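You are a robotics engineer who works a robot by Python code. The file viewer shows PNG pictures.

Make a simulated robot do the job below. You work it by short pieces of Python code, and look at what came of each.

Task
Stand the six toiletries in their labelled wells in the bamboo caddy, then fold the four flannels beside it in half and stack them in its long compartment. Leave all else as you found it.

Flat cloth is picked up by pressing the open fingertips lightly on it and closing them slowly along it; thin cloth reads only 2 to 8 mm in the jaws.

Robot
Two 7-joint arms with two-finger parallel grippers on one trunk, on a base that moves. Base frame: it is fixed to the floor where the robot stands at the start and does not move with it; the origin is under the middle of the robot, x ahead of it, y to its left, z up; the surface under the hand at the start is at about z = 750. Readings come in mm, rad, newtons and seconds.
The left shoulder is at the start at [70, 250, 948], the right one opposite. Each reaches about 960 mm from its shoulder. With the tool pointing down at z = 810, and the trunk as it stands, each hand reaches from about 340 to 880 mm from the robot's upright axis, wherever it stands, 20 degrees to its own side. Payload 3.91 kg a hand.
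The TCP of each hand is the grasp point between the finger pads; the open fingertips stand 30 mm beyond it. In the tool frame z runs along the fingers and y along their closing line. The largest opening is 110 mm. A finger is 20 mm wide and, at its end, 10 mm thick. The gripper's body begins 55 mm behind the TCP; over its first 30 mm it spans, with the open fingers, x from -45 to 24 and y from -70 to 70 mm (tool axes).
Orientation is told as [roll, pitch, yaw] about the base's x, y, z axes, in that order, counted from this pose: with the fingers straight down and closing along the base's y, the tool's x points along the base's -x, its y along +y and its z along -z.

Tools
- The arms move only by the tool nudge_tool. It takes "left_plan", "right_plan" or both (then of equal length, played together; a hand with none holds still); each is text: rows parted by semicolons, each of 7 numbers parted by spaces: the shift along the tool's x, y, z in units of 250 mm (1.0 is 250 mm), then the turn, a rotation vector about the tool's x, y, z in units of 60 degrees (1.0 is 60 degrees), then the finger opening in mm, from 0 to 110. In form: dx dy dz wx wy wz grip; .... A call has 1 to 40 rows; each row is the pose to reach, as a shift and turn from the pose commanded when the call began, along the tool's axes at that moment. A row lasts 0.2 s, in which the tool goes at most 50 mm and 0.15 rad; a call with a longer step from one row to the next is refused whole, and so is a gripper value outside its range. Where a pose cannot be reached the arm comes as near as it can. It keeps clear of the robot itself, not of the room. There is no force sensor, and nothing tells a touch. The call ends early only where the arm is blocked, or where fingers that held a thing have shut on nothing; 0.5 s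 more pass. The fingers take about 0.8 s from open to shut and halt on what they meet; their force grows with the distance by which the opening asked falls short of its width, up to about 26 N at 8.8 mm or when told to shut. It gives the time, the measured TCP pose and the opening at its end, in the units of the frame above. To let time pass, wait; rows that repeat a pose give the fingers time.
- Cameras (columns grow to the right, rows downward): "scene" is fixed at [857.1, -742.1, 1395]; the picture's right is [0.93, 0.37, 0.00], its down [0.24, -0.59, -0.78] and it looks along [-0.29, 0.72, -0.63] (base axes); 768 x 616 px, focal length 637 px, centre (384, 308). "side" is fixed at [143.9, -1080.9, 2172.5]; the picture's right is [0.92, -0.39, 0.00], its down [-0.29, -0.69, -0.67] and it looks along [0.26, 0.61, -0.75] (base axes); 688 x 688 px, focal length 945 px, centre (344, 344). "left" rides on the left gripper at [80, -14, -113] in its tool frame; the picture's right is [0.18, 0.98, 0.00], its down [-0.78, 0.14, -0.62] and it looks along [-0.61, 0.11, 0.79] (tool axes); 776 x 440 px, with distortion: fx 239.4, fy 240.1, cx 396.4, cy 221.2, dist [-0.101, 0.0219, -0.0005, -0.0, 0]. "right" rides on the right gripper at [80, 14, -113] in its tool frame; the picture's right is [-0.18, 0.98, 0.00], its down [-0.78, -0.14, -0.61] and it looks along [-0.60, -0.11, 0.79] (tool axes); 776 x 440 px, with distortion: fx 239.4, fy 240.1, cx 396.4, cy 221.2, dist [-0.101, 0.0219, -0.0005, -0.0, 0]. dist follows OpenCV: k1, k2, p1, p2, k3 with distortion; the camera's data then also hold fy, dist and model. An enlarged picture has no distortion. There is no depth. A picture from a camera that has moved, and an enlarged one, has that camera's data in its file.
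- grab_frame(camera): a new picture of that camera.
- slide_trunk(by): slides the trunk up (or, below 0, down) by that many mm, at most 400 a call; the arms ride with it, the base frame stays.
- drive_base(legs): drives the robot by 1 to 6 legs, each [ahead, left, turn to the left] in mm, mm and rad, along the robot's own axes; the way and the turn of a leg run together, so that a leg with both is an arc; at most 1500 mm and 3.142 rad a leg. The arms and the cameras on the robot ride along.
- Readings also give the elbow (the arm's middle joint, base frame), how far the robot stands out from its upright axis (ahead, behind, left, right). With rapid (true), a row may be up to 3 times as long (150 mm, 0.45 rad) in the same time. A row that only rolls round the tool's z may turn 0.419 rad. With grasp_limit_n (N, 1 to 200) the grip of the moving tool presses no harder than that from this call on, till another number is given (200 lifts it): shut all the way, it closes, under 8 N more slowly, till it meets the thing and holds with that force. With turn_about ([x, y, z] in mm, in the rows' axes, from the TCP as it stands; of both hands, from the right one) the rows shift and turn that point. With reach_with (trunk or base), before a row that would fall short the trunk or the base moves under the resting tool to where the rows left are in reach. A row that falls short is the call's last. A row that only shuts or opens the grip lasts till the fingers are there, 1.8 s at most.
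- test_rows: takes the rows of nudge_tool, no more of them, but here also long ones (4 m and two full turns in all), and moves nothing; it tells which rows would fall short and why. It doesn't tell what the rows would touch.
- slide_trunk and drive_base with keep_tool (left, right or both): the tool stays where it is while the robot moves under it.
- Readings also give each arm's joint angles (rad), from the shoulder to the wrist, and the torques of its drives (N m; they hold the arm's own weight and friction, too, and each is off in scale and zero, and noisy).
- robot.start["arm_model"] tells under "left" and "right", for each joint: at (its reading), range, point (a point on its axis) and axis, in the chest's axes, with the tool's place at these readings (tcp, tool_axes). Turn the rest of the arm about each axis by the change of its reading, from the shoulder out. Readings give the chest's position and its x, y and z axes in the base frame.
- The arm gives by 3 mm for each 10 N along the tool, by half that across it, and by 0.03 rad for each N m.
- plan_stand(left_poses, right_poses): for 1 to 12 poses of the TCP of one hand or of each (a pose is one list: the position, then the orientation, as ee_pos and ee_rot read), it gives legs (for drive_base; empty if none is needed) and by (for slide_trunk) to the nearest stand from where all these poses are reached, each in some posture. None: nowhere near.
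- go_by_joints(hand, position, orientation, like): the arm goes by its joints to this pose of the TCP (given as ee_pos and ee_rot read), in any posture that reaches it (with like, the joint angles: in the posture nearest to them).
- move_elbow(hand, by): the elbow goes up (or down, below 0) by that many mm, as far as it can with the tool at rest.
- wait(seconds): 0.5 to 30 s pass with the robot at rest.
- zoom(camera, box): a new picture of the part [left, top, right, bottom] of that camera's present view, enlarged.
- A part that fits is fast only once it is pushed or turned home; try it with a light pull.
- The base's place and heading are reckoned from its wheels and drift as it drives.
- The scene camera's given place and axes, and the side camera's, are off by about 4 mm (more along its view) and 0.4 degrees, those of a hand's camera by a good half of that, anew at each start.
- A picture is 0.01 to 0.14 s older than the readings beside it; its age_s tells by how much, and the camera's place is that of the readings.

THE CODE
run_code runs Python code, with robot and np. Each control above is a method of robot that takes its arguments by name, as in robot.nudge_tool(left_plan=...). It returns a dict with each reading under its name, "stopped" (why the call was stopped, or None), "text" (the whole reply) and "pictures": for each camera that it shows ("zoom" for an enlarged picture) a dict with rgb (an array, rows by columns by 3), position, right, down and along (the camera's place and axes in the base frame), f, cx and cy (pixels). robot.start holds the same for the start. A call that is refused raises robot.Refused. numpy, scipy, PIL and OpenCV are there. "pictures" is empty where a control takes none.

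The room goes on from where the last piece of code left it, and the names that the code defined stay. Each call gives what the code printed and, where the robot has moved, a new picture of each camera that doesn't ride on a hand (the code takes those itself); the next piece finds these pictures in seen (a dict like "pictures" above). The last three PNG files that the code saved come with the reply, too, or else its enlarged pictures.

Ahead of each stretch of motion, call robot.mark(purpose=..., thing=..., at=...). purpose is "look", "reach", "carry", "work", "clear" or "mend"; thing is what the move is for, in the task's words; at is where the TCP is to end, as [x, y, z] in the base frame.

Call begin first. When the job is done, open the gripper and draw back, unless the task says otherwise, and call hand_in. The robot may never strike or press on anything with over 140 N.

Request:
begin()

```text
The code runs in /workdir/runs/start0.
time: 0.0
left_ee_pos: [527.3, 245.1, 935.2]
left_ee_rot: [0.0, 0.005, -0.006]
left_gripper_width: 110.0
left_joint angles: [2.046, 0.873, -1.698, 1.874, 1.934, -1.709, 1.0]
left_joint torques: [18.18, -5.68, 10.37, -1.55, 0.04, -0.05, 0.09]
left_elbow: [312.9, 544.0, 1069.7]
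right_ee_pos: [452.8, -211.8, 1031.2]
right_ee_rot: [0.002, 0.0, 0.0]
right_gripper_width: 110.0
right_joint angles: [2.421, 0.815, -1.852, 1.937, -0.916, 1.703, -2.058]
right_joint torques: [21.69, -9.13, 8.11, -6.54, -0.07, 0.15, 0.3]
right_elbow: [265.1, -528.0, 1161.0]
trunk travel left (down, up): [-383.0, 557.0]
robot x, y, heading: [0.1, 0.9, -0.0]
stands out: [580.0, 290.0, 620.0, 600.0]
chest position: [3.2, 0.1, 947.5]
chest axes: [[1.0, 0.0, -0.0034], [0.0, 1.0, -0.0001], [0.0034, 0.0001, 1.0]]
at 0 s; pictures: scene, side
```

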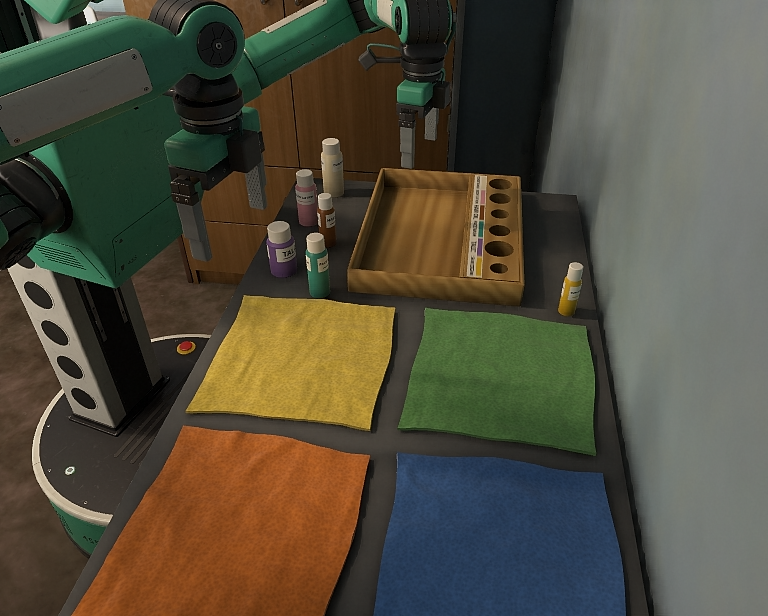

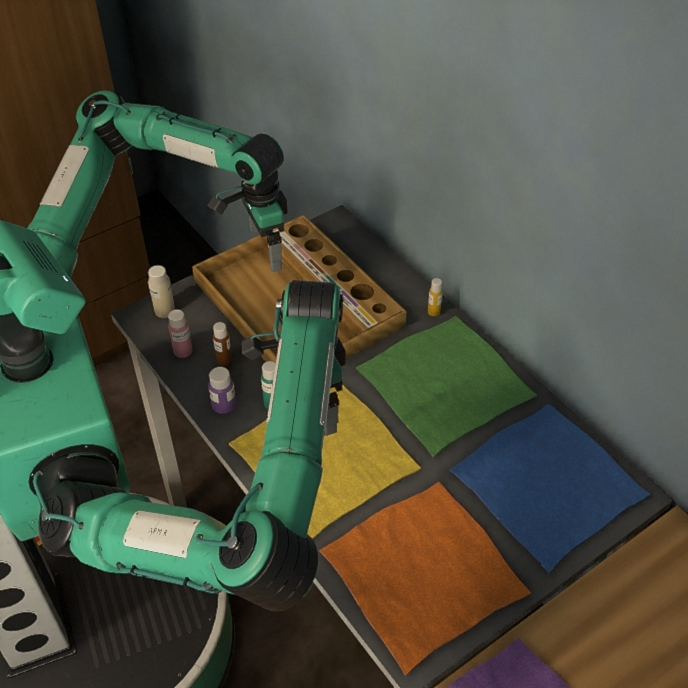

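```python
from PIL import Image
import cv2, json
print({k:(v if k not in('pictures','text') else '...') for k,v in robot.start.items()})
def save(p,name):
    Image.fromarray(np.asarray(p['rgb']).astype(np.uint8)).save(name)
z1=robot.zoom(camera='scene',box=[440,160,560,310])['pictures']['zoom']; save(z1,'z1.png')
z2=robot.zoom(camera='scene',box=[240,125,400,310])['pictures']['zoom']; save(z2,'z2.png')
l=robot.grab_frame(camera='left')['pictures']['left']; save(l,'l.png')
print({k:v for k,v in z1.items() if k!='rgb'}, z1['rgb'].shape)
print({k:v for k,v in l.items() if k!='rgb'})
```

```text
{'stopped': None, 'text': '...', 'time': 0.0, 'left_ee_pos': [527.3, 245.1, 935.2], 'left_ee_rot': [0.0, 0.005, -0.006], 'left_gripper_width': 110.0, 'left_joint angles': [2.046, 0.873, -1.698, 1.874, 1.934, -1.709, 1.0], 'left_joint torques': [18.18, -5.68, 10.37, -1.55, 0.04, -0.05, 0.09], 'left_elbow': [312.9, 544.0, 1069.7], 'right_ee_pos': [452.8, -211.8, 1031.2], 'right_ee_rot': [0.002, 0.0, 0.0], 'right_gripper_width': 110.0, 'right_joint angles': [2.421, 0.815, -1.852, 1.937, -0.916, 1.703, -2.058], 'right_joint torques': [21.69, -9.13, 8.11, -6.54, -0.07, 0.15, 0.3], 'right_elbow': [265.1, -528.0, 1161.0], 'trunk travel left (down, up)': [-383.0, 557.0], 'robot x, y, heading': [0.1, 0.9, -0.0], 'stands out': [580.0, 290.0, 620.0, 600.0], 'chest position': [3.2, 0.1, 947.5], 'chest axes': [[1.0, 0.0, -0.0034], [0.0, 1.0, -0.0001], [0.0034, 0.0001, 1.0]], 'pictures': '...', 'arm_model': {'left': {'at': [2.04553, 0.87336, -1.69873, 1.87448, 1.93348, -1.70798, 1.00077], 'range': [[-1.15192, 2.96706], [-0.40143, 2.56563], [-2.56563, 2.56563], [0.03491, 2.51327], [-2.86234, 2.86234], [-2.00713, 2.00713], [-3.00197, 3.00197]], 'point': [[66.8, 174.3, 0.6], [66.8, 249.9, 0.6], [135.2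, 341.9, 36.1], [309.5, 543.7, 123.6], [387.5, 455.4, 146.9], [520.8, 244.8, 181.4], [520.8, 244.9, 126.4]], 'axis': [[0.0, -1.0, -0.0001], [-0.4602, -0.0001, 0.8878], [-0.5702, -0.7665, -0.2956], [0.3695, 0.0821, -0.9256], [-0.5296, 0.8371, -0.1372], [-0.8449, -0.5349, -0.0014], [-0.0015, -0.0003, 1.0]], 'slides': [False, False, False, False, False, False, False], 'tcp': [521.1, 244.9, -8.6], 'tool_axes': [[-1.0, 0.0058, -0.0015], [0.0058, 1.0, 0.0003], [0.0015, 0.0003, -1.0]]}, 'right': {'at': [2.42077, 0.81455, -1.8511, 1.93784, -0.917, 1.70344, -2.05687], 'range': [[-1.15192, 2.96706], [-0.40143, 2.56563], [-2.56563, 2.56563], [0.03491, 2.51327], [-2.86234, 2.86234], [-2.00713, 2.00713], [-3.00197, 3.00197]], 'point': [[66.8, -174.5, 0.5], [66.8, -250.1, 0.5], [120.9, -337.4, 62.6], [260.6, -527.9, 214.2], [328.5, -433.0, 242.5], [444.6, -212.5, 276.8], [445.0, -212.4, 221.8]], 'axis': [[0.0, -1.0, -0.0001], [0.7535, 0.0001, -0.6575], [0.4512, -0.7275, 0.5169], [-0.5917, 0.1897, 0.7835], [0.4617, 0.8765, 0.1364], [-0.8845, 0.4666, -0.0046], [0.006, 0.0015, -1.0]], 'slides': [False, False, False, False, False, False, False], 'tcp': [445.8, -212.2, 86.8], 'tool_axes': [[-1.0, -0.0007, -0.006], [-0.0007, 1.0, 0.0015], [0.006, 0.0015, -1.0]]}}}
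{'position': array([ 857.1, -742.1, 1395. ]), 'right': array([0.9276, 0.3736, 0.    ]), 'down': array([ 0.2357, -0.5851, -0.776 ]), 'along': array([-0.2899,  0.7198, -0.6308]), 'f': 2615.2, 'cx': -92.4, 'cy': 607.8, 'age_s': 0.024} (616, 768, 3)
{'position': array([ 448. ,  230.9, 1048.4]), 'right': array([-1.725e-01,  9.850e-01,  8.000e-04]), 'down': array([0.7804, 0.1362, 0.6103]), 'along': array([ 0.601 ,  0.1059, -0.7922]), 'f': 239.4, 'cx': 396.4, 'cy': 221.2, 'fy': 240.1, 'dist': array([-0.101 ,  0.0219, -0.0005, -0.    ,  0.    ]), 'model': 'radial', 'age_s': 0.026}
at 0 s; pictures: z1.png, z2.png, l.png
```

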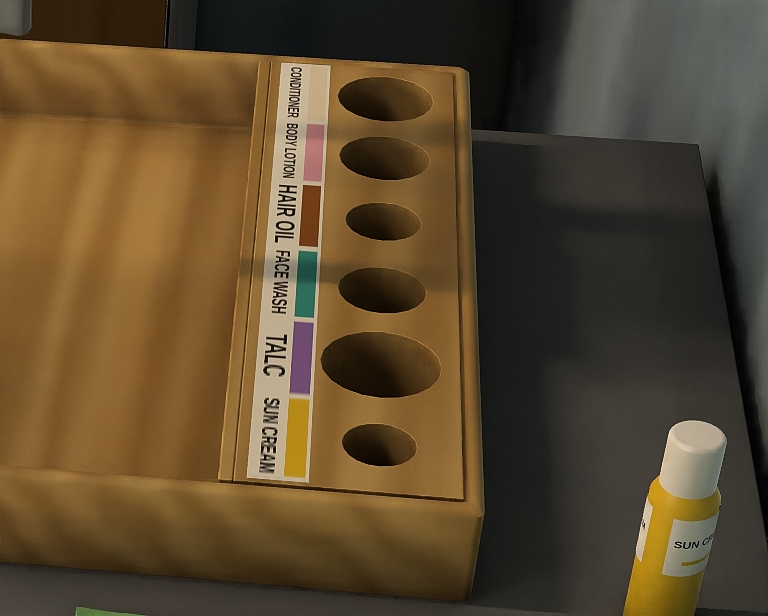

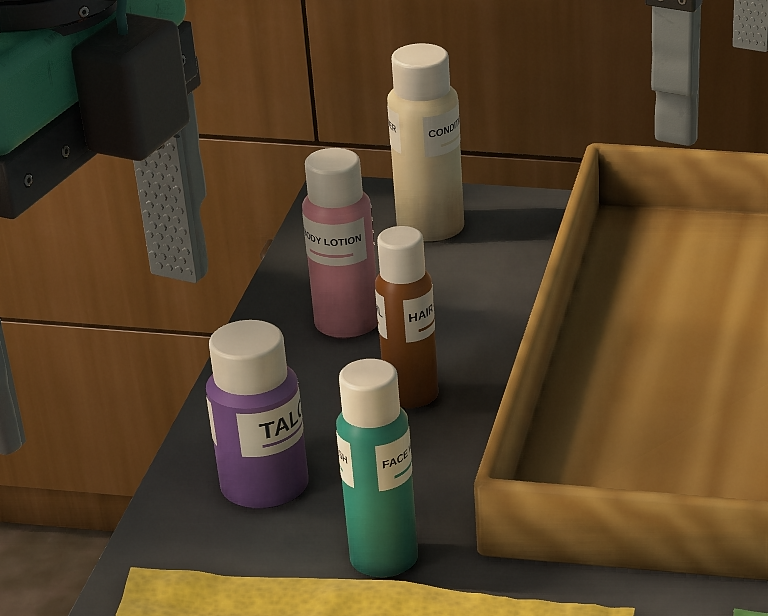

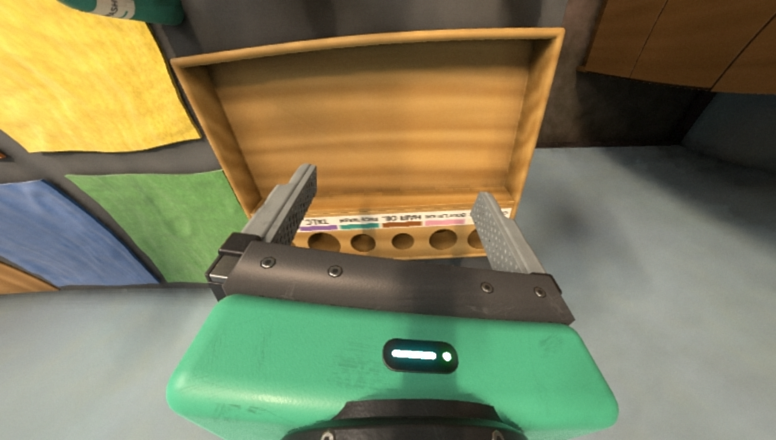

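```python
r=robot.grab_frame(camera='right')['pictures']['right']; save(r,'r.png')
z3=robot.zoom(camera='side',box=[260,195,460,365])['pictures']['zoom']; save(z3,'z3.png')
z4=robot.zoom(camera='side',box=[130,250,300,420])['pictures']['zoom']; save(z4,'z4.png')
S0=robot.start['pictures']
print({k:v for k,v in z3.items() if k!='rgb'}, z3['rgb'].shape)
print({k:v for k,v in z4.items() if k!='rgb'}, z4['rgb'].shape)
print({k:v for k,v in r.items() if k!='rgb'})
```

```text
{'position': array([  143.9, -1080.9,  2172.5]), 'right': array([ 0.9219, -0.3874,  0.    ]), 'down': array([-0.2888, -0.6873, -0.6664]), 'along': array([ 0.2582,  0.6144, -0.7456]), 'f': 3251.3, 'cx': 289.0, 'cy': 564.2, 'age_s': 0.02} (688, 688, 3)
{'position': array([  143.9, -1080.9,  2172.5]), 'right': array([ 0.9219, -0.3874,  0.    ]), 'down': array([-0.2888, -0.6873, -0.6664]), 'along': array([ 0.2582,  0.6144, -0.7456]), 'f': 3825.0, 'cx': 866.1, 'cy': 380.4, 'age_s': 0.02} (688, 688, 3)
{'position': array([ 372.3, -197.3, 1143.7]), 'right': array([1.777e-01, 9.841e-01, 3.000e-04]), 'down': array([ 0.777 , -0.1404,  0.6136]), 'along': array([ 0.6039, -0.1088, -0.7896]), 'f': 239.4, 'cx': 396.4, 'cy': 221.2, 'fy': 240.1, 'dist': array([-0.101 ,  0.0219, -0.0005, -0.    ,  0.    ]), 'model': 'radial', 'age_s': 0.024}
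at 0 s; pictures: r.png, z3.png, z4.png
```

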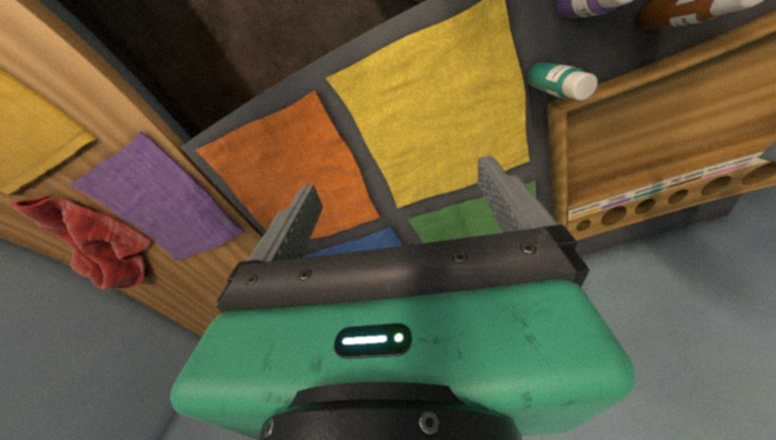

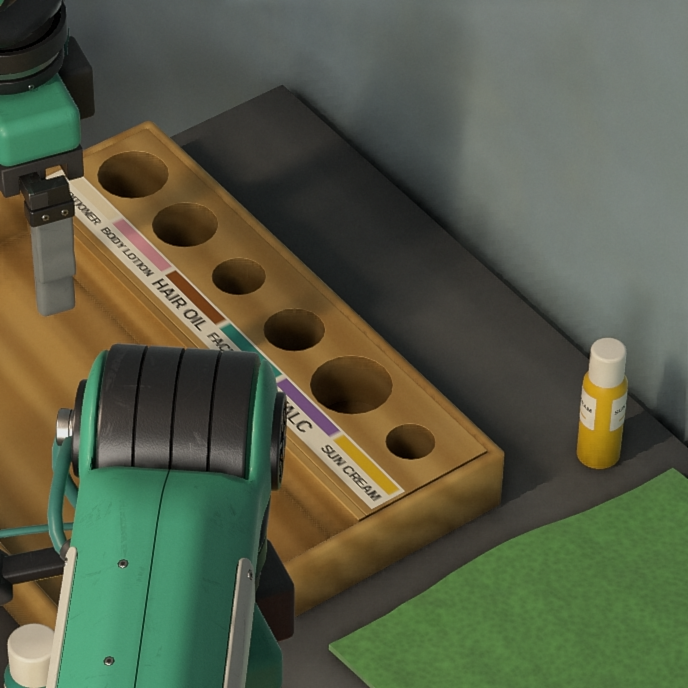

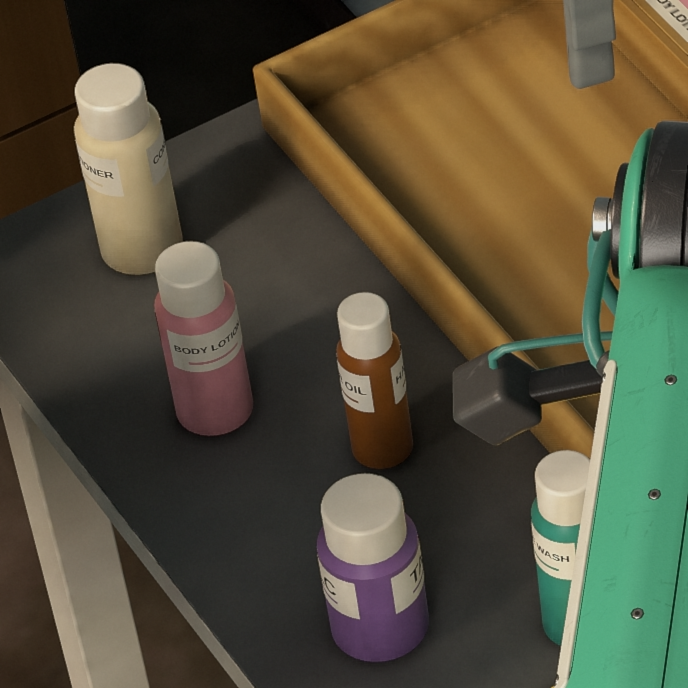

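```python
def ray(p,u,v):
    f=p['f']; fy=p.get('fy',f)
    if p.get('dist') is not None:
        K=np.array([[f,0,p['cx']],[0,fy,p['cy']],[0,0,1.]])
        q=cv2.undistortPointsIter(np.array([[[u,v]]],float),K,np.array(p['dist'],float),None,None,(3,100,1e-9))[0,0]
        x,y=q
    else:
        x=(u-p['cx'])/f; y=(v-p['cy'])/fy
    d=np.array(p['right'])*x+np.array(p['down'])*y+np.array(p['along'])
    return np.array(p['position'],float), d/np.linalg.norm(d)
def onz(p,u,v,z):
    o,d=ray(p,u,v); return o+d*(z-o[2])/d[2]
def tri(*obs):
    A=np.zeros((3,3));b=np.zeros(3);R=[]
    for p,u,v in obs:
        o,d=ray(p,u,v);M=np.eye(3)-np.outer(d,d);A+=M;b+=M@o;R.append((o,M))
    X=np.linalg.solve(A,b)
    return X,[round(float(np.linalg.norm(M@(X-o))),1) for o,M in R]
def proj(p,X):
    X=np.atleast_2d(np.array(X,float))-np.array(p['position'])
    z=X@np.array(p['along']);x=X@np.array(p['right'])/z;y=X@np.array(p['down'])/z
    if p.get('dist') is not None:
        k1,k2,p1,p2,k3=p['dist'];r2=x*x+y*y;s=1+k1*r2+k2*r2*r2+k3*r2**3
        x,y=x*s+2*p1*x*y+p2*(r2+2*x*x),y*s+p1*(r2+2*y*y)+2*p2*x*y
    return np.stack([x*p['f']+p['cx'],y*p.get('fy',p['f'])+p['cy']],1)
np.set_printoptions(precision=1,suppress=True,linewidth=150)
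caps={'cond':((420,57),(110,86)),'lotion':((332,162),(187,264)),'oil':((400,238),(363,311)),'talc':((246,339),(361,503)),'wash':((368,375),(562,472))}
for k,(a,b) in caps.items(): print(k,tri((z2,*a),(z4,*b)))
print('sun',tri((z1,697,437),(z3,608,350)))
wl={'cond':((385.5,98.5),(133,174)),'lotion':((384.5,158),(185,224)),'oil':((383,221.5),(238.5,276)),'wash':((382,290),(294.5,330)),'talc':((381,364.5),(351,384)),'sun':((379.5,444.5),(410,441))}
for k,(a,b) in wl.items(): print('well',k,tri((z1,*a),(z3,*b)))
print('caddy corners',tri((z1,468,69),(z3,149,122)),tri((z1,484,513),(z3,503,451)),tri((z2,592,144),(z4,254,67)))
print('table corner',tri((z1,699,144),(z3,283,85)))
sc=S0['scene'];sd=S0['side']
for nm,a,b in [('green',(425,308),(356,368)),('green',(587,326),(457,316)),('green',(595,453),(537,396)),('green',(398,428),(434,456)),('blue',(398,454),(450,470)),('blue',(603,473),(550,405)),('or',(370,455),(439,482)),('or',(183,427),(320,550)),('ye',(371,429),(420,466)),('ye',(245,296),(229,444))]:
    print(nm,tri((sc,*a),(sd,*b)))
```

```text
cond (array([325.1, 311.3, 864.7]), [6.8, 6.8])
lotion (array([328.5, 190.6, 854.5]), [6.3, 6.3])
oil (array([397.1, 133.6, 850.6]), [5.6, 5.6])
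talc (array([362.3,  30. , 840.6]), [5.5, 5.5])
wash (array([448. ,  -3.6, 860. ]), [5.2, 5.2])
sun (array([835.3,  90. , 845.3]), [4.5, 4.5])
well cond (array([652.3, 388. , 799.5]), [5.7, 5.7])
well lotion (array([665.6, 331.9, 799.4]), [5.6, 5.6])
well oil (array([678.6, 275.2, 799.6]), [5.3, 5.3])
well wash (array([692. , 218. , 800.2]), [5.0, 5.0])
well talc (array([705.3, 162.9, 799.8]), [5.0, 5.0])
well sun (array([718.4, 106.2, 800.4]), [4.7, 4.7])
caddy corners (array([681.3, 434.8, 797.2]), [4.7, 4.7]) (array([765.8,  79.2, 798.8]), [4.6, 4.6]) (array([408.4, 373.1, 794.5]), [5.6, 5.6])
table corner (array([793.6, 480.4, 756.1]), [5.2, 5.2])
green (array([627. ,   9. , 762.8]), [3.9, 3.9])
green (array([870.9,  54.8, 766.6]), [3.7, 3.7])
green (array([ 912.6, -193.3,  773.7]), [1.8, 1.8])
green (array([ 674.8, -237.5,  764.9]), [3.0, 3.0])
blue (array([ 688.7, -274.1,  762.4]), [2.8, 2.8])
blue (array([ 924.9, -220.3,  773.2]), [0.9, 0.9])
or (array([ 658.2, -290.8,  765.4]), [2.6, 2.6])
or (array([ 415.4, -333.9,  760.4]), [4.5, 4.5])
ye (array([ 642.4, -247.5,  762. ]), [4.7, 4.7])
ye (array([342.6, -65.2, 757.9]), [4.1, 4.1])
at 0 s; pictures: none, as the robot has not moved
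```

```python
from scipy.spatial.transform import Rotation as Rot
R0=np.diag([-1.,1,-1])
def RofE(e): return Rot.from_euler('xyz',e).as_matrix()@R0
def EofR(R): return Rot.from_matrix(R@R0).as_euler('xyz')
def Z(cam,box,name=None):
    p=robot.zoom(camera=cam,box=[int(b) for b in box])['pictures']['zoom']; p['cam']=cam
    if name: save(p,name)
    return p
st=robot.start
def tips(st,h):
    P=np.array(st[h+'_ee_pos']);R=RofE(st[h+'_ee_rot']);w=st[h+'_gripper_width']/2
    return np.array([P+R@np.array([x,s*y,30]) for s in(-1,1) for y in (w,w+10) for x in(-10,10)])
def overlay(p,pts,name,col=(255,0,0)):
    im=np.ascontiguousarray(p['rgb']).astype(np.uint8).copy()
    for q in proj(p,pts):
        if np.all(np.abs(q)<5000): cv2.circle(im,(int(round(q[0])),int(round(q[1]))),2,col,-1)
    Image.fromarray(im).save(name)
a1=Z('scene',[355,85,483,188]);overlay(a1,tips(st,'left'),'a1.png')
a2=Z('scene',[165,165,293,268]);overlay(a2,tips(st,'right'),'a2.png')
a3=Z('left',[280,150,540,290]);overlay(a3,tips(st,'left'),'a3.png')
print(proj(a1,tips(st,'left')),proj(a2,tips(st,'right')),proj(a3,tips(st,'left')))
print({k:v for k,v in a3.items() if k!='rgb'})
```

```text
[[356.3 479. ]
 [290.  466.4]
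 [344.  494.1]
 [277.3 481.3]
 [481.8 325.3]
 [419.3 314.3]
 [492.3 312.3]
 [430.2 301.5]] [[294.4 501.9]
 [203.3 479.5]
 [263.6 530.3]
 [171.8 507.4]
 [596.6 224. ]
 [512.4 205.9]
 [621.  201.5]
 [537.4 183.7]] [[109.6 124.4]
 [107.   45.5]
 [ 66.1 117.8]
 [ 60.   37.7]
 [551.7 192.3]
 [582.1 124.3]
 [588.9 198. ]
 [621.9 130.9]]
{'position': array([ 448. ,  230.9, 1048.4]), 'right': array([-0.2,  1. ,  0. ]), 'down': array([0.8, 0.1, 0.6]), 'along': array([ 0.6,  0.1, -0.8]), 'f': 686.9, 'cx': 344.9, 'cy': 224.5, 'age_s': 0.026, 'cam': 'left'}
at 0 s; pictures: a1.png, a2.png, a3.png
```

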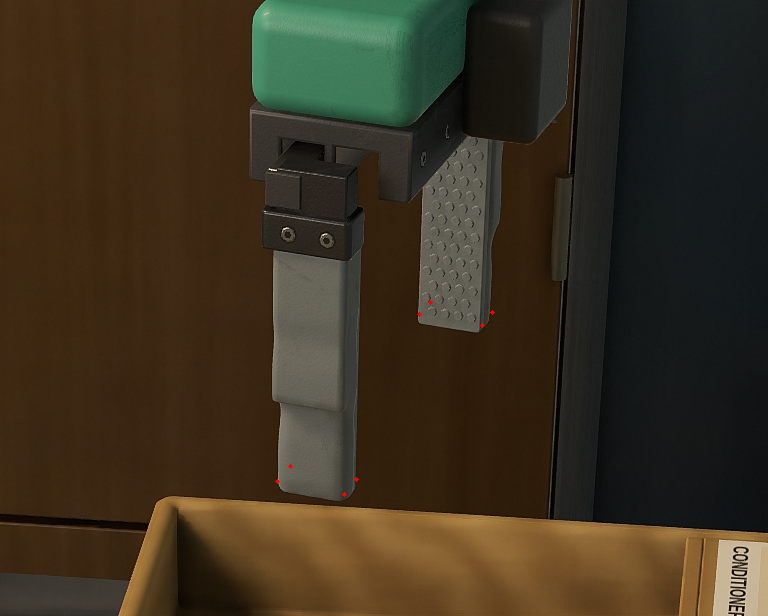

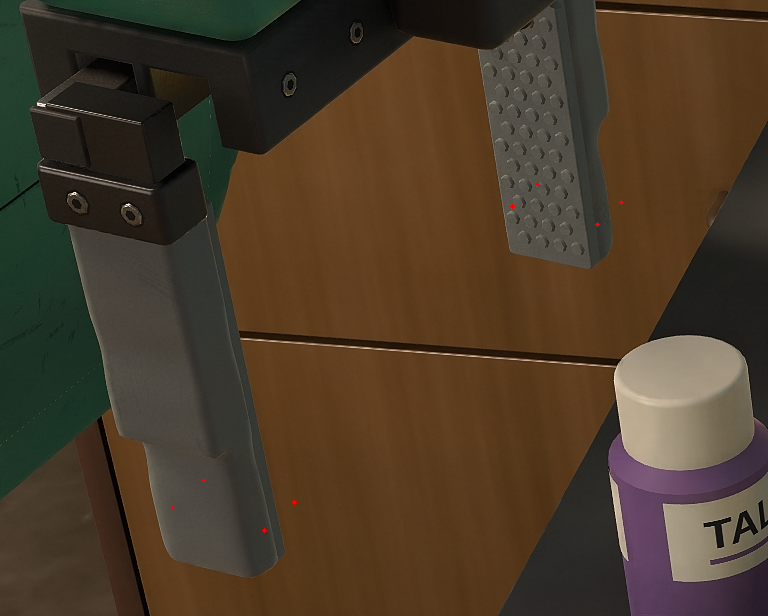

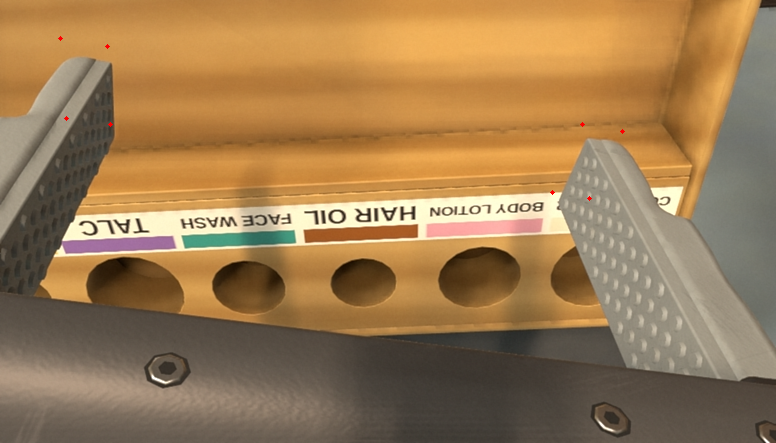

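```python
b1=Z('scene',[455,165,560,290],'b1.png')
b2=Z('side',[280,212,400,332],'b2.png')
b3=Z('side',[235,195,350,310]);overlay(b3,tips(st,'left'),'b3.png')
print(proj(b3,tips(st,'left')))
for p in (b1,b2,b3): print(p['f'],p['cx'],p['cy'])
```

```text
[[249.4 450.6]
 [190.9 466.9]
 [259.9 470.6]
 [201.2 486.9]
 [138.5 240.3]
 [ 81.8 255.3]
 [128.8 221.9]
 [ 72.2 236.8]]
3138.3 -224.6 704.7
5418.8 366.9 756.8
5654.4 652.1 891.4
at 0 s; pictures: b1.png, b2.png, b3.png
```

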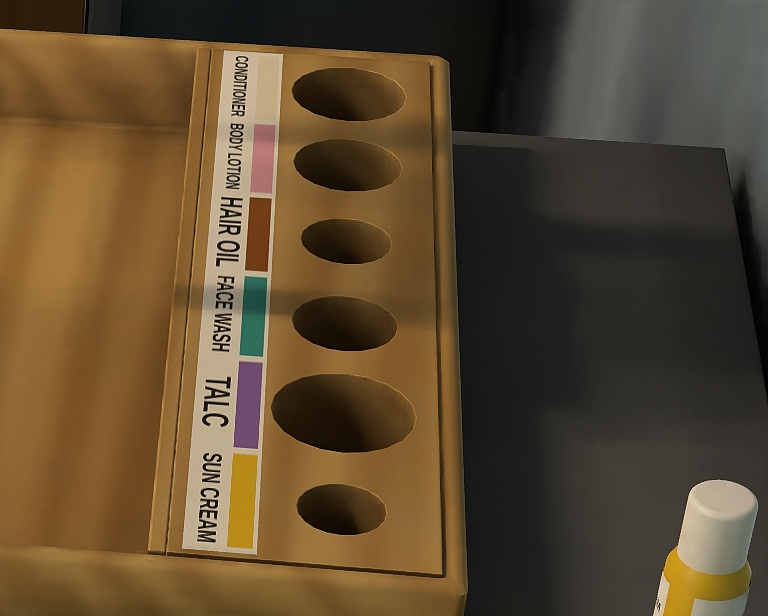

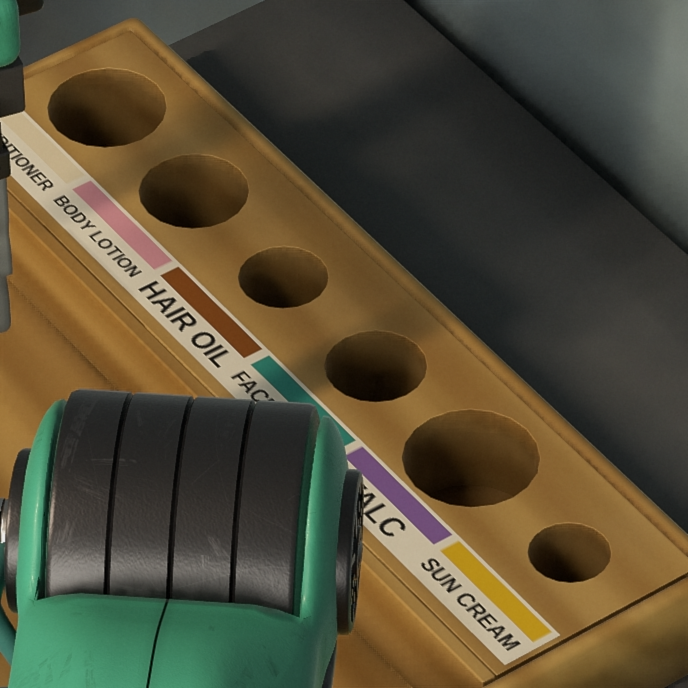

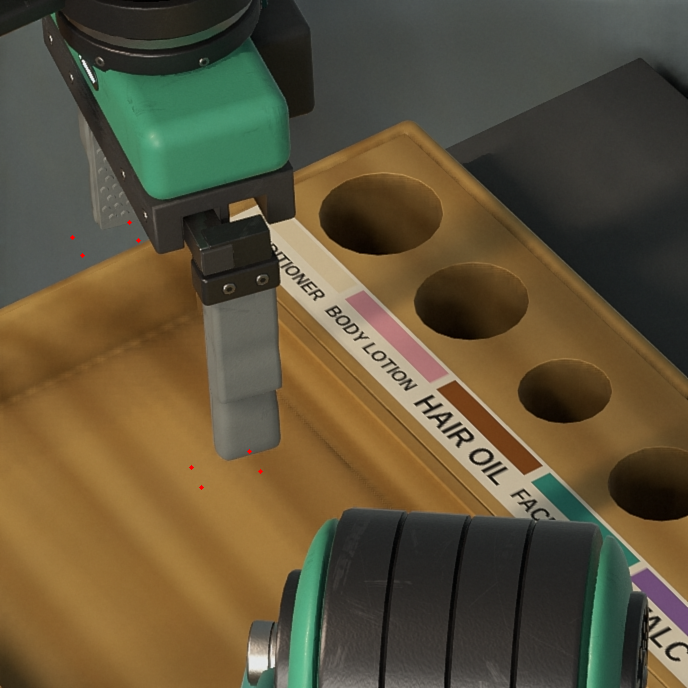

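```python
c1=Z('right',[500,30,776,250],'c1.png')
c2=Z('left',[40,0,330,200],'c2.png')
c3=Z('right',[170,0,560,260],'c3.png')
```

```text
at 0 s; pictures: c1.png, c2.png, c3.png
```

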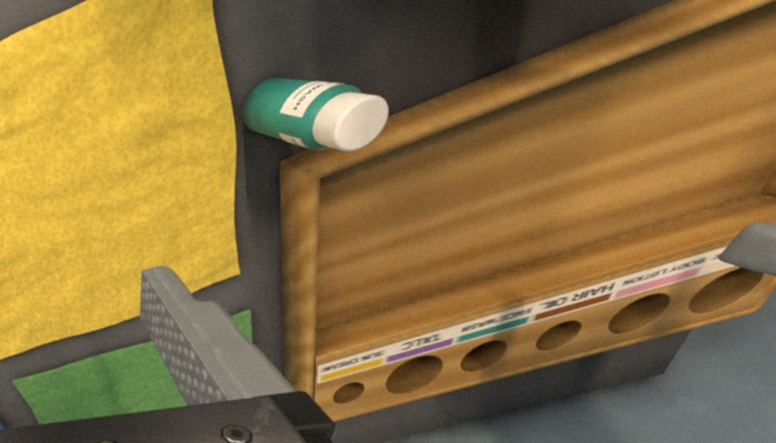

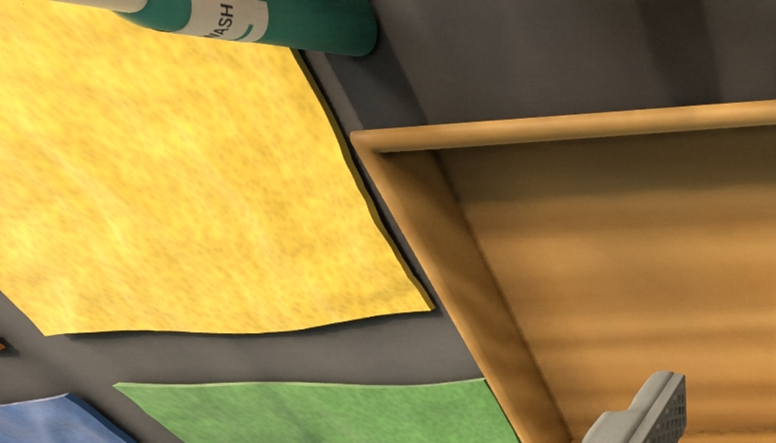

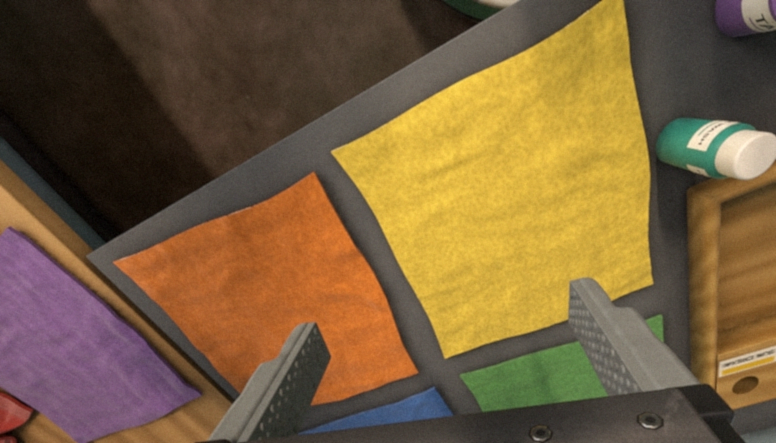

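```python
d1=Z('scene',[170,280,440,490],'d1.png')
d2=Z('side',[300,300,670,680],'d2.png')
d3=Z('scene',[370,280,640,490],'d3.png')
```

```text
at 0 s; pictures: d1.png, d2.png, d3.png
```

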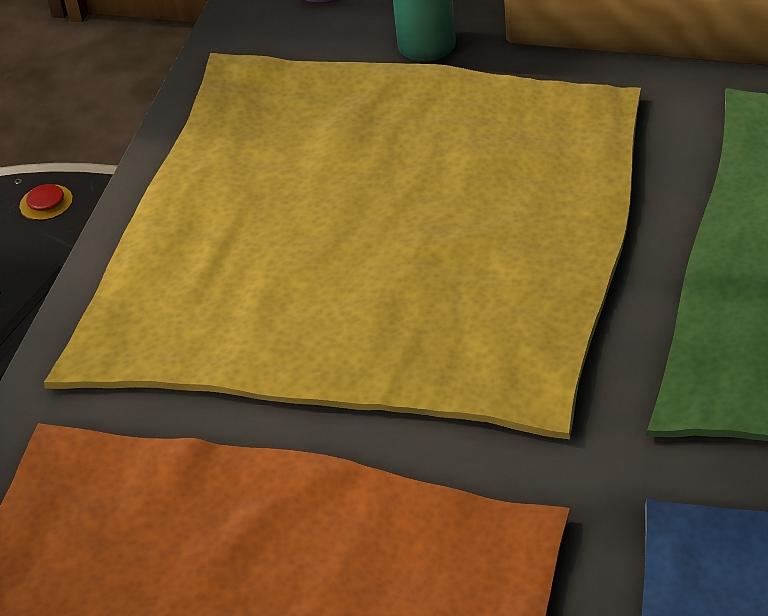

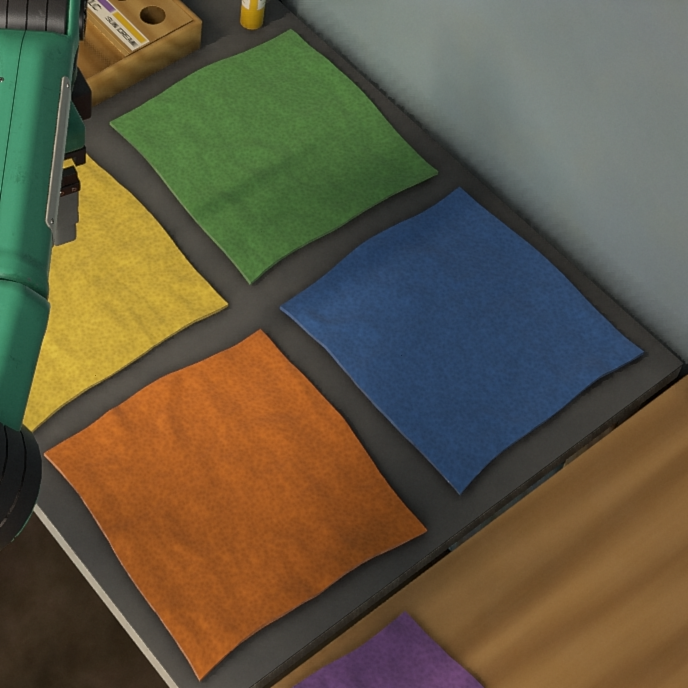

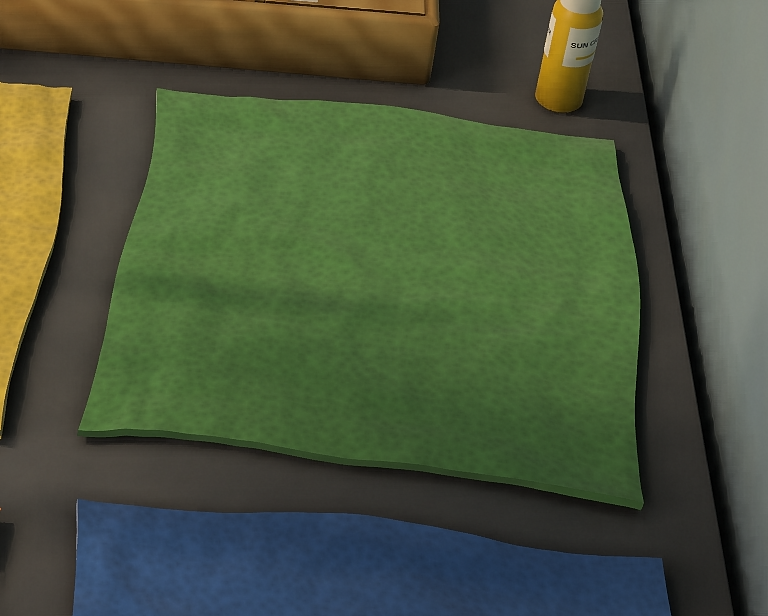

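```python
from scipy.optimize import least_squares
for p,c in ((z1,'scene'),(z2,'scene'),(z3,'side'),(z4,'side')): p['cam']=c
OBS=[]
def ob(n,*a):
    for p,u,v in a: OBS.append((n,p,u,v))
ob('Wcond',(b1,349,94.5),(b2,107,107.5)); ob('Wlotion',(b1,347,165),(b2,193.5,191),(a3,480,277.5),(c1,639,314))
ob('Woil',(b1,346.5,241.5),(b2,283.5,277),(a3,363.5,282.5),(c1,559,336)); ob('Wwash',(b1,344.5,323.5),(b2,376,366.5),(a3,249,287),(c1,484,355.5))
ob('Wtalc',(b1,344,413),(b2,470.5,458),(c1,414,374.5)); ob('Wsun',(b1,341.5,509.5),(b2,569.5,552.5),(c1,348.5,392.5))
for k,(a,b) in caps.items(): ob('C'+k,(z2,*a),(z4,*b))
ob('Cwash',(c1,361,122.5)); ob('Csun',(z1,697,437),(z3,608,350))
ob('Y2',(d1,640.5,88),(c3,653,284),(c2,431,310));ob('Y3',(d1,570,433),(d2,228,303),(c3,446,357),(c2,45,335));ob('Y4',(d1,45,382),(c3,332,151))
ob('G1',(d1,726,89),(d2,110,123),(c3,662,315));ob('G4',(d1,648,430.5),(d2,250,281),(c3,461,374),(c2,115,384));ob('G2',(d3,614,141),(d2,292,29));ob('G3',(d3,643,503),(d2,438,172))
ob('O1',(d1,38.5,423),(d2,45,454),(c3,315,172));ob('O2',(d1,569,508),(d2,261,329),(c3,417,373));ob('O4',(d2,200,679),(c3,114,263))
ob('B1',(d1,647,499),(d2,281,307),(c3,434,388),(c2,67,394));ob('B2',(d3,662,559),(d2,459,187))
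ob('T1',(z1,699,144),(z3,283,85))
TOBS=[('left',(10,55,30),a1,419,322),('left',(-10,55,30),a1,480,332),('left',(10,-55,30),a3,111,63),('left',(10,55,30),a3,589,140),('left',(-10,55,30),a3,559,207),('left',(-10,-55,30),a3,114,139),('left',(10,55,30),b3,102,229),
('right',(10,55,30),a2,511,251),('right',(-10,55,30),a2,591,268),('right',(10,-55,30),c3,316,323),('right',(-10,-55,30),c3,330,358),('right',(10,55,30),c3,570,281),('right',(-10,55,30),c3,569,319)]
names=sorted({o[0] for o in OBS})
X0=np.array([tri(*[(o[1],o[2],o[3]) for o in OBS if o[0]==n])[0] for n in names])
CI={'scene':0,'side':1,'left':2,'right':3}
TP={h:(np.array(st[h+'_ee_pos']),RofE(st[h+'_ee_rot'])) for h in('left','right')}
def campose(p,x):
    c=p['cam'];d=x[6*CI[c]:6*CI[c]+6]
    Rc=np.array([p['right'],p['down'],p['along']]).T; pos=np.array(p['position'])+Rc@d[:3]; Rc=Rc@Rot.from_rotvec(d[3:]).as_matrix()
    if c in TP:
        t=x[24+6*(CI[c]-2):30+6*(CI[c]-2)];Q=Rot.from_rotvec(t[3:]).as_matrix()
        pos=TP[c][0]+t[:3]+Q@(pos-TP[c][0]);Rc=Q@Rc
    q=dict(p);q['position']=pos;q['right'],q['down'],q['along']=Rc.T;return q
def sig(p): return 1.0 if p['cam'] in('scene','side') else 1.3
def res(x):
    r=[];X=x[36:].reshape(-1,3)
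    for n,p,u,v in OBS:
        r+=list((proj(campose(p,x),X[names.index(n)])[0]-(u,v))/(sig(p)*(1 if n[0]=='W' else 1.6)))
    for h,t,p,u,v in TOBS:
        d=x[24+6*(CI[h]-2):30+6*(CI[h]-2)]
        W=TP[h][0]+d[:3]+Rot.from_rotvec(d[3:]).as_matrix()@TP[h][1]@np.array(t)
        r+=list((proj(campose(p,x),W)[0]-(u,v))/3)
    s=np.array([3,3,5,.005,.005,.005]*2+[2,2,3,.003,.003,.003]*2+[2.2,2.2,2.2,.004,.004,.004]*2)
    r+=list(x[:36]/s)
    zc=np.array([X[i,2] for i,n in enumerate(names) if n[0] in 'YGOB']);r+=list((zc-zc.mean())/1.0)
    zw=np.array([X[i,2] for i,n in enumerate(names) if n[0]=='W']);r+=list((zw-zw.mean())/.2)
    return np.array(r)
sol=least_squares(res,np.r_[np.zeros(36),X0.ravel()],x_scale='jac',loss='soft_l1')
xs=sol.x;print(np.sqrt(np.mean(sol.fun**2)))
for i in range(6): print(xs[6*i:6*i+3],np.degrees(xs[6*i+3:6*i+6]).round(2).tolist())
PT={n:xs[36:].reshape(-1,3)[i] for i,n in enumerate(names)}
for n in names: print(n,PT[n])
print(sol.fun[:2*len(OBS)+2*len(TOBS)])
```

```text
0.422118802169424
[ 2.  -1.3 -0.7] [0.21, -0.21, 0.51]
[-1.6  1.3  3.8] [-0.13, -0.18, -0.02]
[-1.1 -3.7  0.1] [-0.06, -0.03, 0.01]
[0.7 2.  0.3] [-0.01, -0.08, -0.03]
[-0.1  0.8  3. ] [0.02, -0.22, 0.01]
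[ 0.1 -2.2 -2. ] [-0.42, 0.06, -0.07]
B1 [ 682.1 -269.1  758.8]
B2 [ 922.8 -208.2  758.7]
Ccond [319.9 313.7 865.2]
Clotion [323.  192.8 855.1]
Coil [391.5 136.3 850.3]
Csun [831.4  96.  839. ]
Ctalc [356.4  32.3 840.8]
Cwash [442.3  -1.1 859.3]
G1 [621.2  14.4 758.6]
G2 [865.4  61.1 758.7]
G3 [ 911.6 -181.5  759. ]
G4 [ 668.2 -231.5  758.3]
O1 [ 407.5 -330.2  759. ]
O2 [ 652.3 -286.1  759.2]
O4 [ 450.4 -578.4  758.6]
T1 [789.  486.4 750.6]
Wcond [647.2 392.5 795.5]
Wlotion [660.3 336.  795.6]
Woil [673.8 279.8 795.6]
Wsun [713.4 110.7 795.6]
Wtalc [700.2 167.2 795.5]
Wwash [686.9 223.3 795.6]
Y2 [577.1  -2.2 758.9]
Y3 [ 636.1 -246.8  759.1]
Y4 [ 394.8 -307.7  758.8]
[-0.2 -0.1  0.2 -0.1  0.1  0.2  0.1  0.2  0.2  0.1  0.2 -0.4 -0.1  0.   0.   0.1  0.3  0.3 -0.3 -0.3  0.   0.3 -0.5 -0.2 -0.1  0.4 -0.3  0.3 -0.5
 -0.2  0.4 -0.3 -0.   0.3  0.1  0.1 -0.1  0.1  0.1  0.1  0.3 -0.4 -0.1  0.4  0.2 -0.2 -0.   0.2 -0.   0.   0.  -0.   0.1 -0.1 -0.   0.1 -0.  -0.1
  0.4  0.4  0.6 -0.1  0.  -0.  -0.   0.   0.6  0.1  0.2 -0.3 -0.2 -0.6 -0.1 -0.1 -0.   0.5 -0.4  0.6  0.3 -0.1  0.  -0.  -0.1  0.  -0.3  0.   0.1
 -0.5 -0.1  0.5  0.  -0.5  0.1  0.7 -0.1  0.8 -0.1  0.1  0.  -0.2  0.2  0.3  0.1  0.2 -0.5 -0.2  0.2  0.4 -0.7 -0.6 -0.6 -0.1  0.1  0.2 -0.4  0.2
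  0.5 -0.3  0.2 -0.3 -0.4 -0.2  0.1  0.4 -0.8 -0.5  0.5 -0.2 -0.3  0.1 -0.1 -0.1  0.3 -0.  -0.2  0.2  0.1 -0.3 -0.1 -0.2  0.4 -0.2  0.4 -0.5 -0.5
 -0.3 -0.8 -0.3  0.1  0.1  0.  -0.2 -0.8 -0.3  0.6 -0.1  0.5 -0.3  1.2  0.1 -0.3 -0.1 -0.4  1.2]
at 0 s; pictures: none, as the robot has not moved
```

```python
def C(p,cam=None):
    q=dict(p); c=cam or p['cam']; d=xs[6*CI[c]:6*CI[c]+6]
    Rc=np.array([p['right'],p['down'],p['along']]).T
    q['position']=np.array(p['position'])+Rc@d[:3]; q['right'],q['down'],q['along']=(Rc@Rot.from_rotvec(d[3:]).as_matrix()).T; q['cam']=c
    return q
w=PT['Wcond']-PT['Wsun'];TH=np.arctan2(-w[0],w[1]);print(np.degrees(TH))
U=np.array([np.cos(TH),np.sin(TH),0]);V=np.array([-np.sin(TH),np.cos(TH),0]);EZ=np.array([0,0,1.])
def uv(X): X=np.array(X);return np.array([X@U,X@V,X[...,2]]).T
def xy(u,v,z): return U*u+V*v+EZ*z
for n in names: print(n,uv(PT[n]))
def dia(p,X,px): return px*((X-p['position'])@p['along'])/p['f']
for k,px in dict(cond=118,lotion=109,oil=89,wash=100,talc=137,sun=83).items(): print('well',k,round(dia(b2,PT['W'+k],px),1))
for k,(pc,pb) in dict(cond=(69,86),lotion=(64,80),oil=(51,64),talc=(83,105)).items(): print('cap/body',k,round(dia(z4,PT['C'+k],pc),1),round(dia(z4,PT['C'+k]-[0,0,50],pb),1))
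print('wash',dia(z2,PT['Cwash'],58),dia(z2,PT['Cwash']-[0,0,40],73))
print('sun',dia(z3,PT['Csun'],35),dia(z3,PT['Csun']-[0,0,40],45))
for a in [((z1,468,69),(z3,149,122)),((z1,484,513),(z3,503,451)),((z2,592,144),(z4,254,67))]:
    print(uv(tri(*[(C(p),u,v) for p,u,v in a])[0]))
print('caddy near corner',uv(onz(C(z2),476,483,795.6)))
print('divider',uv(onz(C(b1),149,552,795.6)),uv(onz(C(b1),197,48,795.6)))
print('table back edge',uv(onz(C(d3),629,0,750.6)),uv(onz(C(d3),733,615,750.6)),uv(onz(C(d2),683,364,750.6)))
print('table front edge',uv(onz(C(d1),207,0,750.6)),uv(onz(C(d1),0,378,750.6)))
print('Y1',uv(onz(C(d1),210,53.5,758.8)),'O3',uv(onz(C(d2),427,531,758.8)),'B3',uv(onz(C(d2),644,352,758.8)),'B4',uv(onz(C(d2),460,492,758.8)))
e1=Z('scene',[530,245,635,335],'e1.png')
e2=Z('scene',[255,130,375,240],'e2.png')
e3=Z('scene',[250,205,370,305],'e3.png')
```

```text
13.22779575098362
B1 [ 602.4 -418.   758.8]
B2 [ 850.7 -413.8  758.7]
Ccond [383.1 232.1 865.2]
Clotion [358.5 113.8 855.1]
Coil [412.3  43.1 850.3]
Csun [831.3 -96.8 839. ]
Ctalc [354.4 -50.1 840.8]
Cwash [ 430.3 -102.3  859.3]
G1 [ 608.  -128.1  758.6]
G2 [ 856.4 -138.6  758.7]
G3 [ 845.9 -385.3  759. ]
G4 [ 597.5 -378.3  758.3]
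O1 [ 321.1 -414.6  759. ]
O2 [ 569.5 -427.8  759.2]
O4 [ 306.1 -666.1  758.6]
T1 [879.3 293.  750.6]
Wcond [719.9 234.  795.5]
Wlotion [719.7 176.  795.6]
Woil [719.9 118.2 795.6]
Wsun [719.9 -55.5 795.6]
Wtalc [719.9   2.5 795.5]
Wwash [719.7  60.2 795.6]
Y2 [ 561.3 -134.2  758.9]
Y3 [ 562.7 -385.8  759.1]
Y4 [ 313.9 -389.9  758.8]
well cond 44.9
well lotion 40.8
well oil 32.8
well wash 36.3
well talc 49.0
well sun 29.2
cap/body cond 33.9 43.0
cap/body lotion 30.3 38.7
cap/body oil 24.0 30.7
cap/body talc 37.6 48.6
wash 27.119555146581558 35.001866071338185
sun 20.397649322886615 26.63833170870163
[759.  273.2 793.3]
[760.2 -91.7 793.3]
[478.1 273.6 793.9]
caddy near corner [477.2 -93.6 795.6]
divider [658.4 -87.9 795.6] [657.9 265.9 795.6]
table back edge [880.    5.7 750.6] [ 878.9 -432.1  750.6] [ 878.4 -693.9  750.6]
table front edge [287.4 -75.8 750.6] [ 287.2 -383.8  750.6]
Y1 [ 310.7 -136.7  758.8] O3 [ 553.5 -679.4  758.8] B3 [ 852.7 -665.   758.8] B4 [ 604.3 -668.8  758.8]
at 0 s; pictures: e1.png, e2.png, e3.png
```

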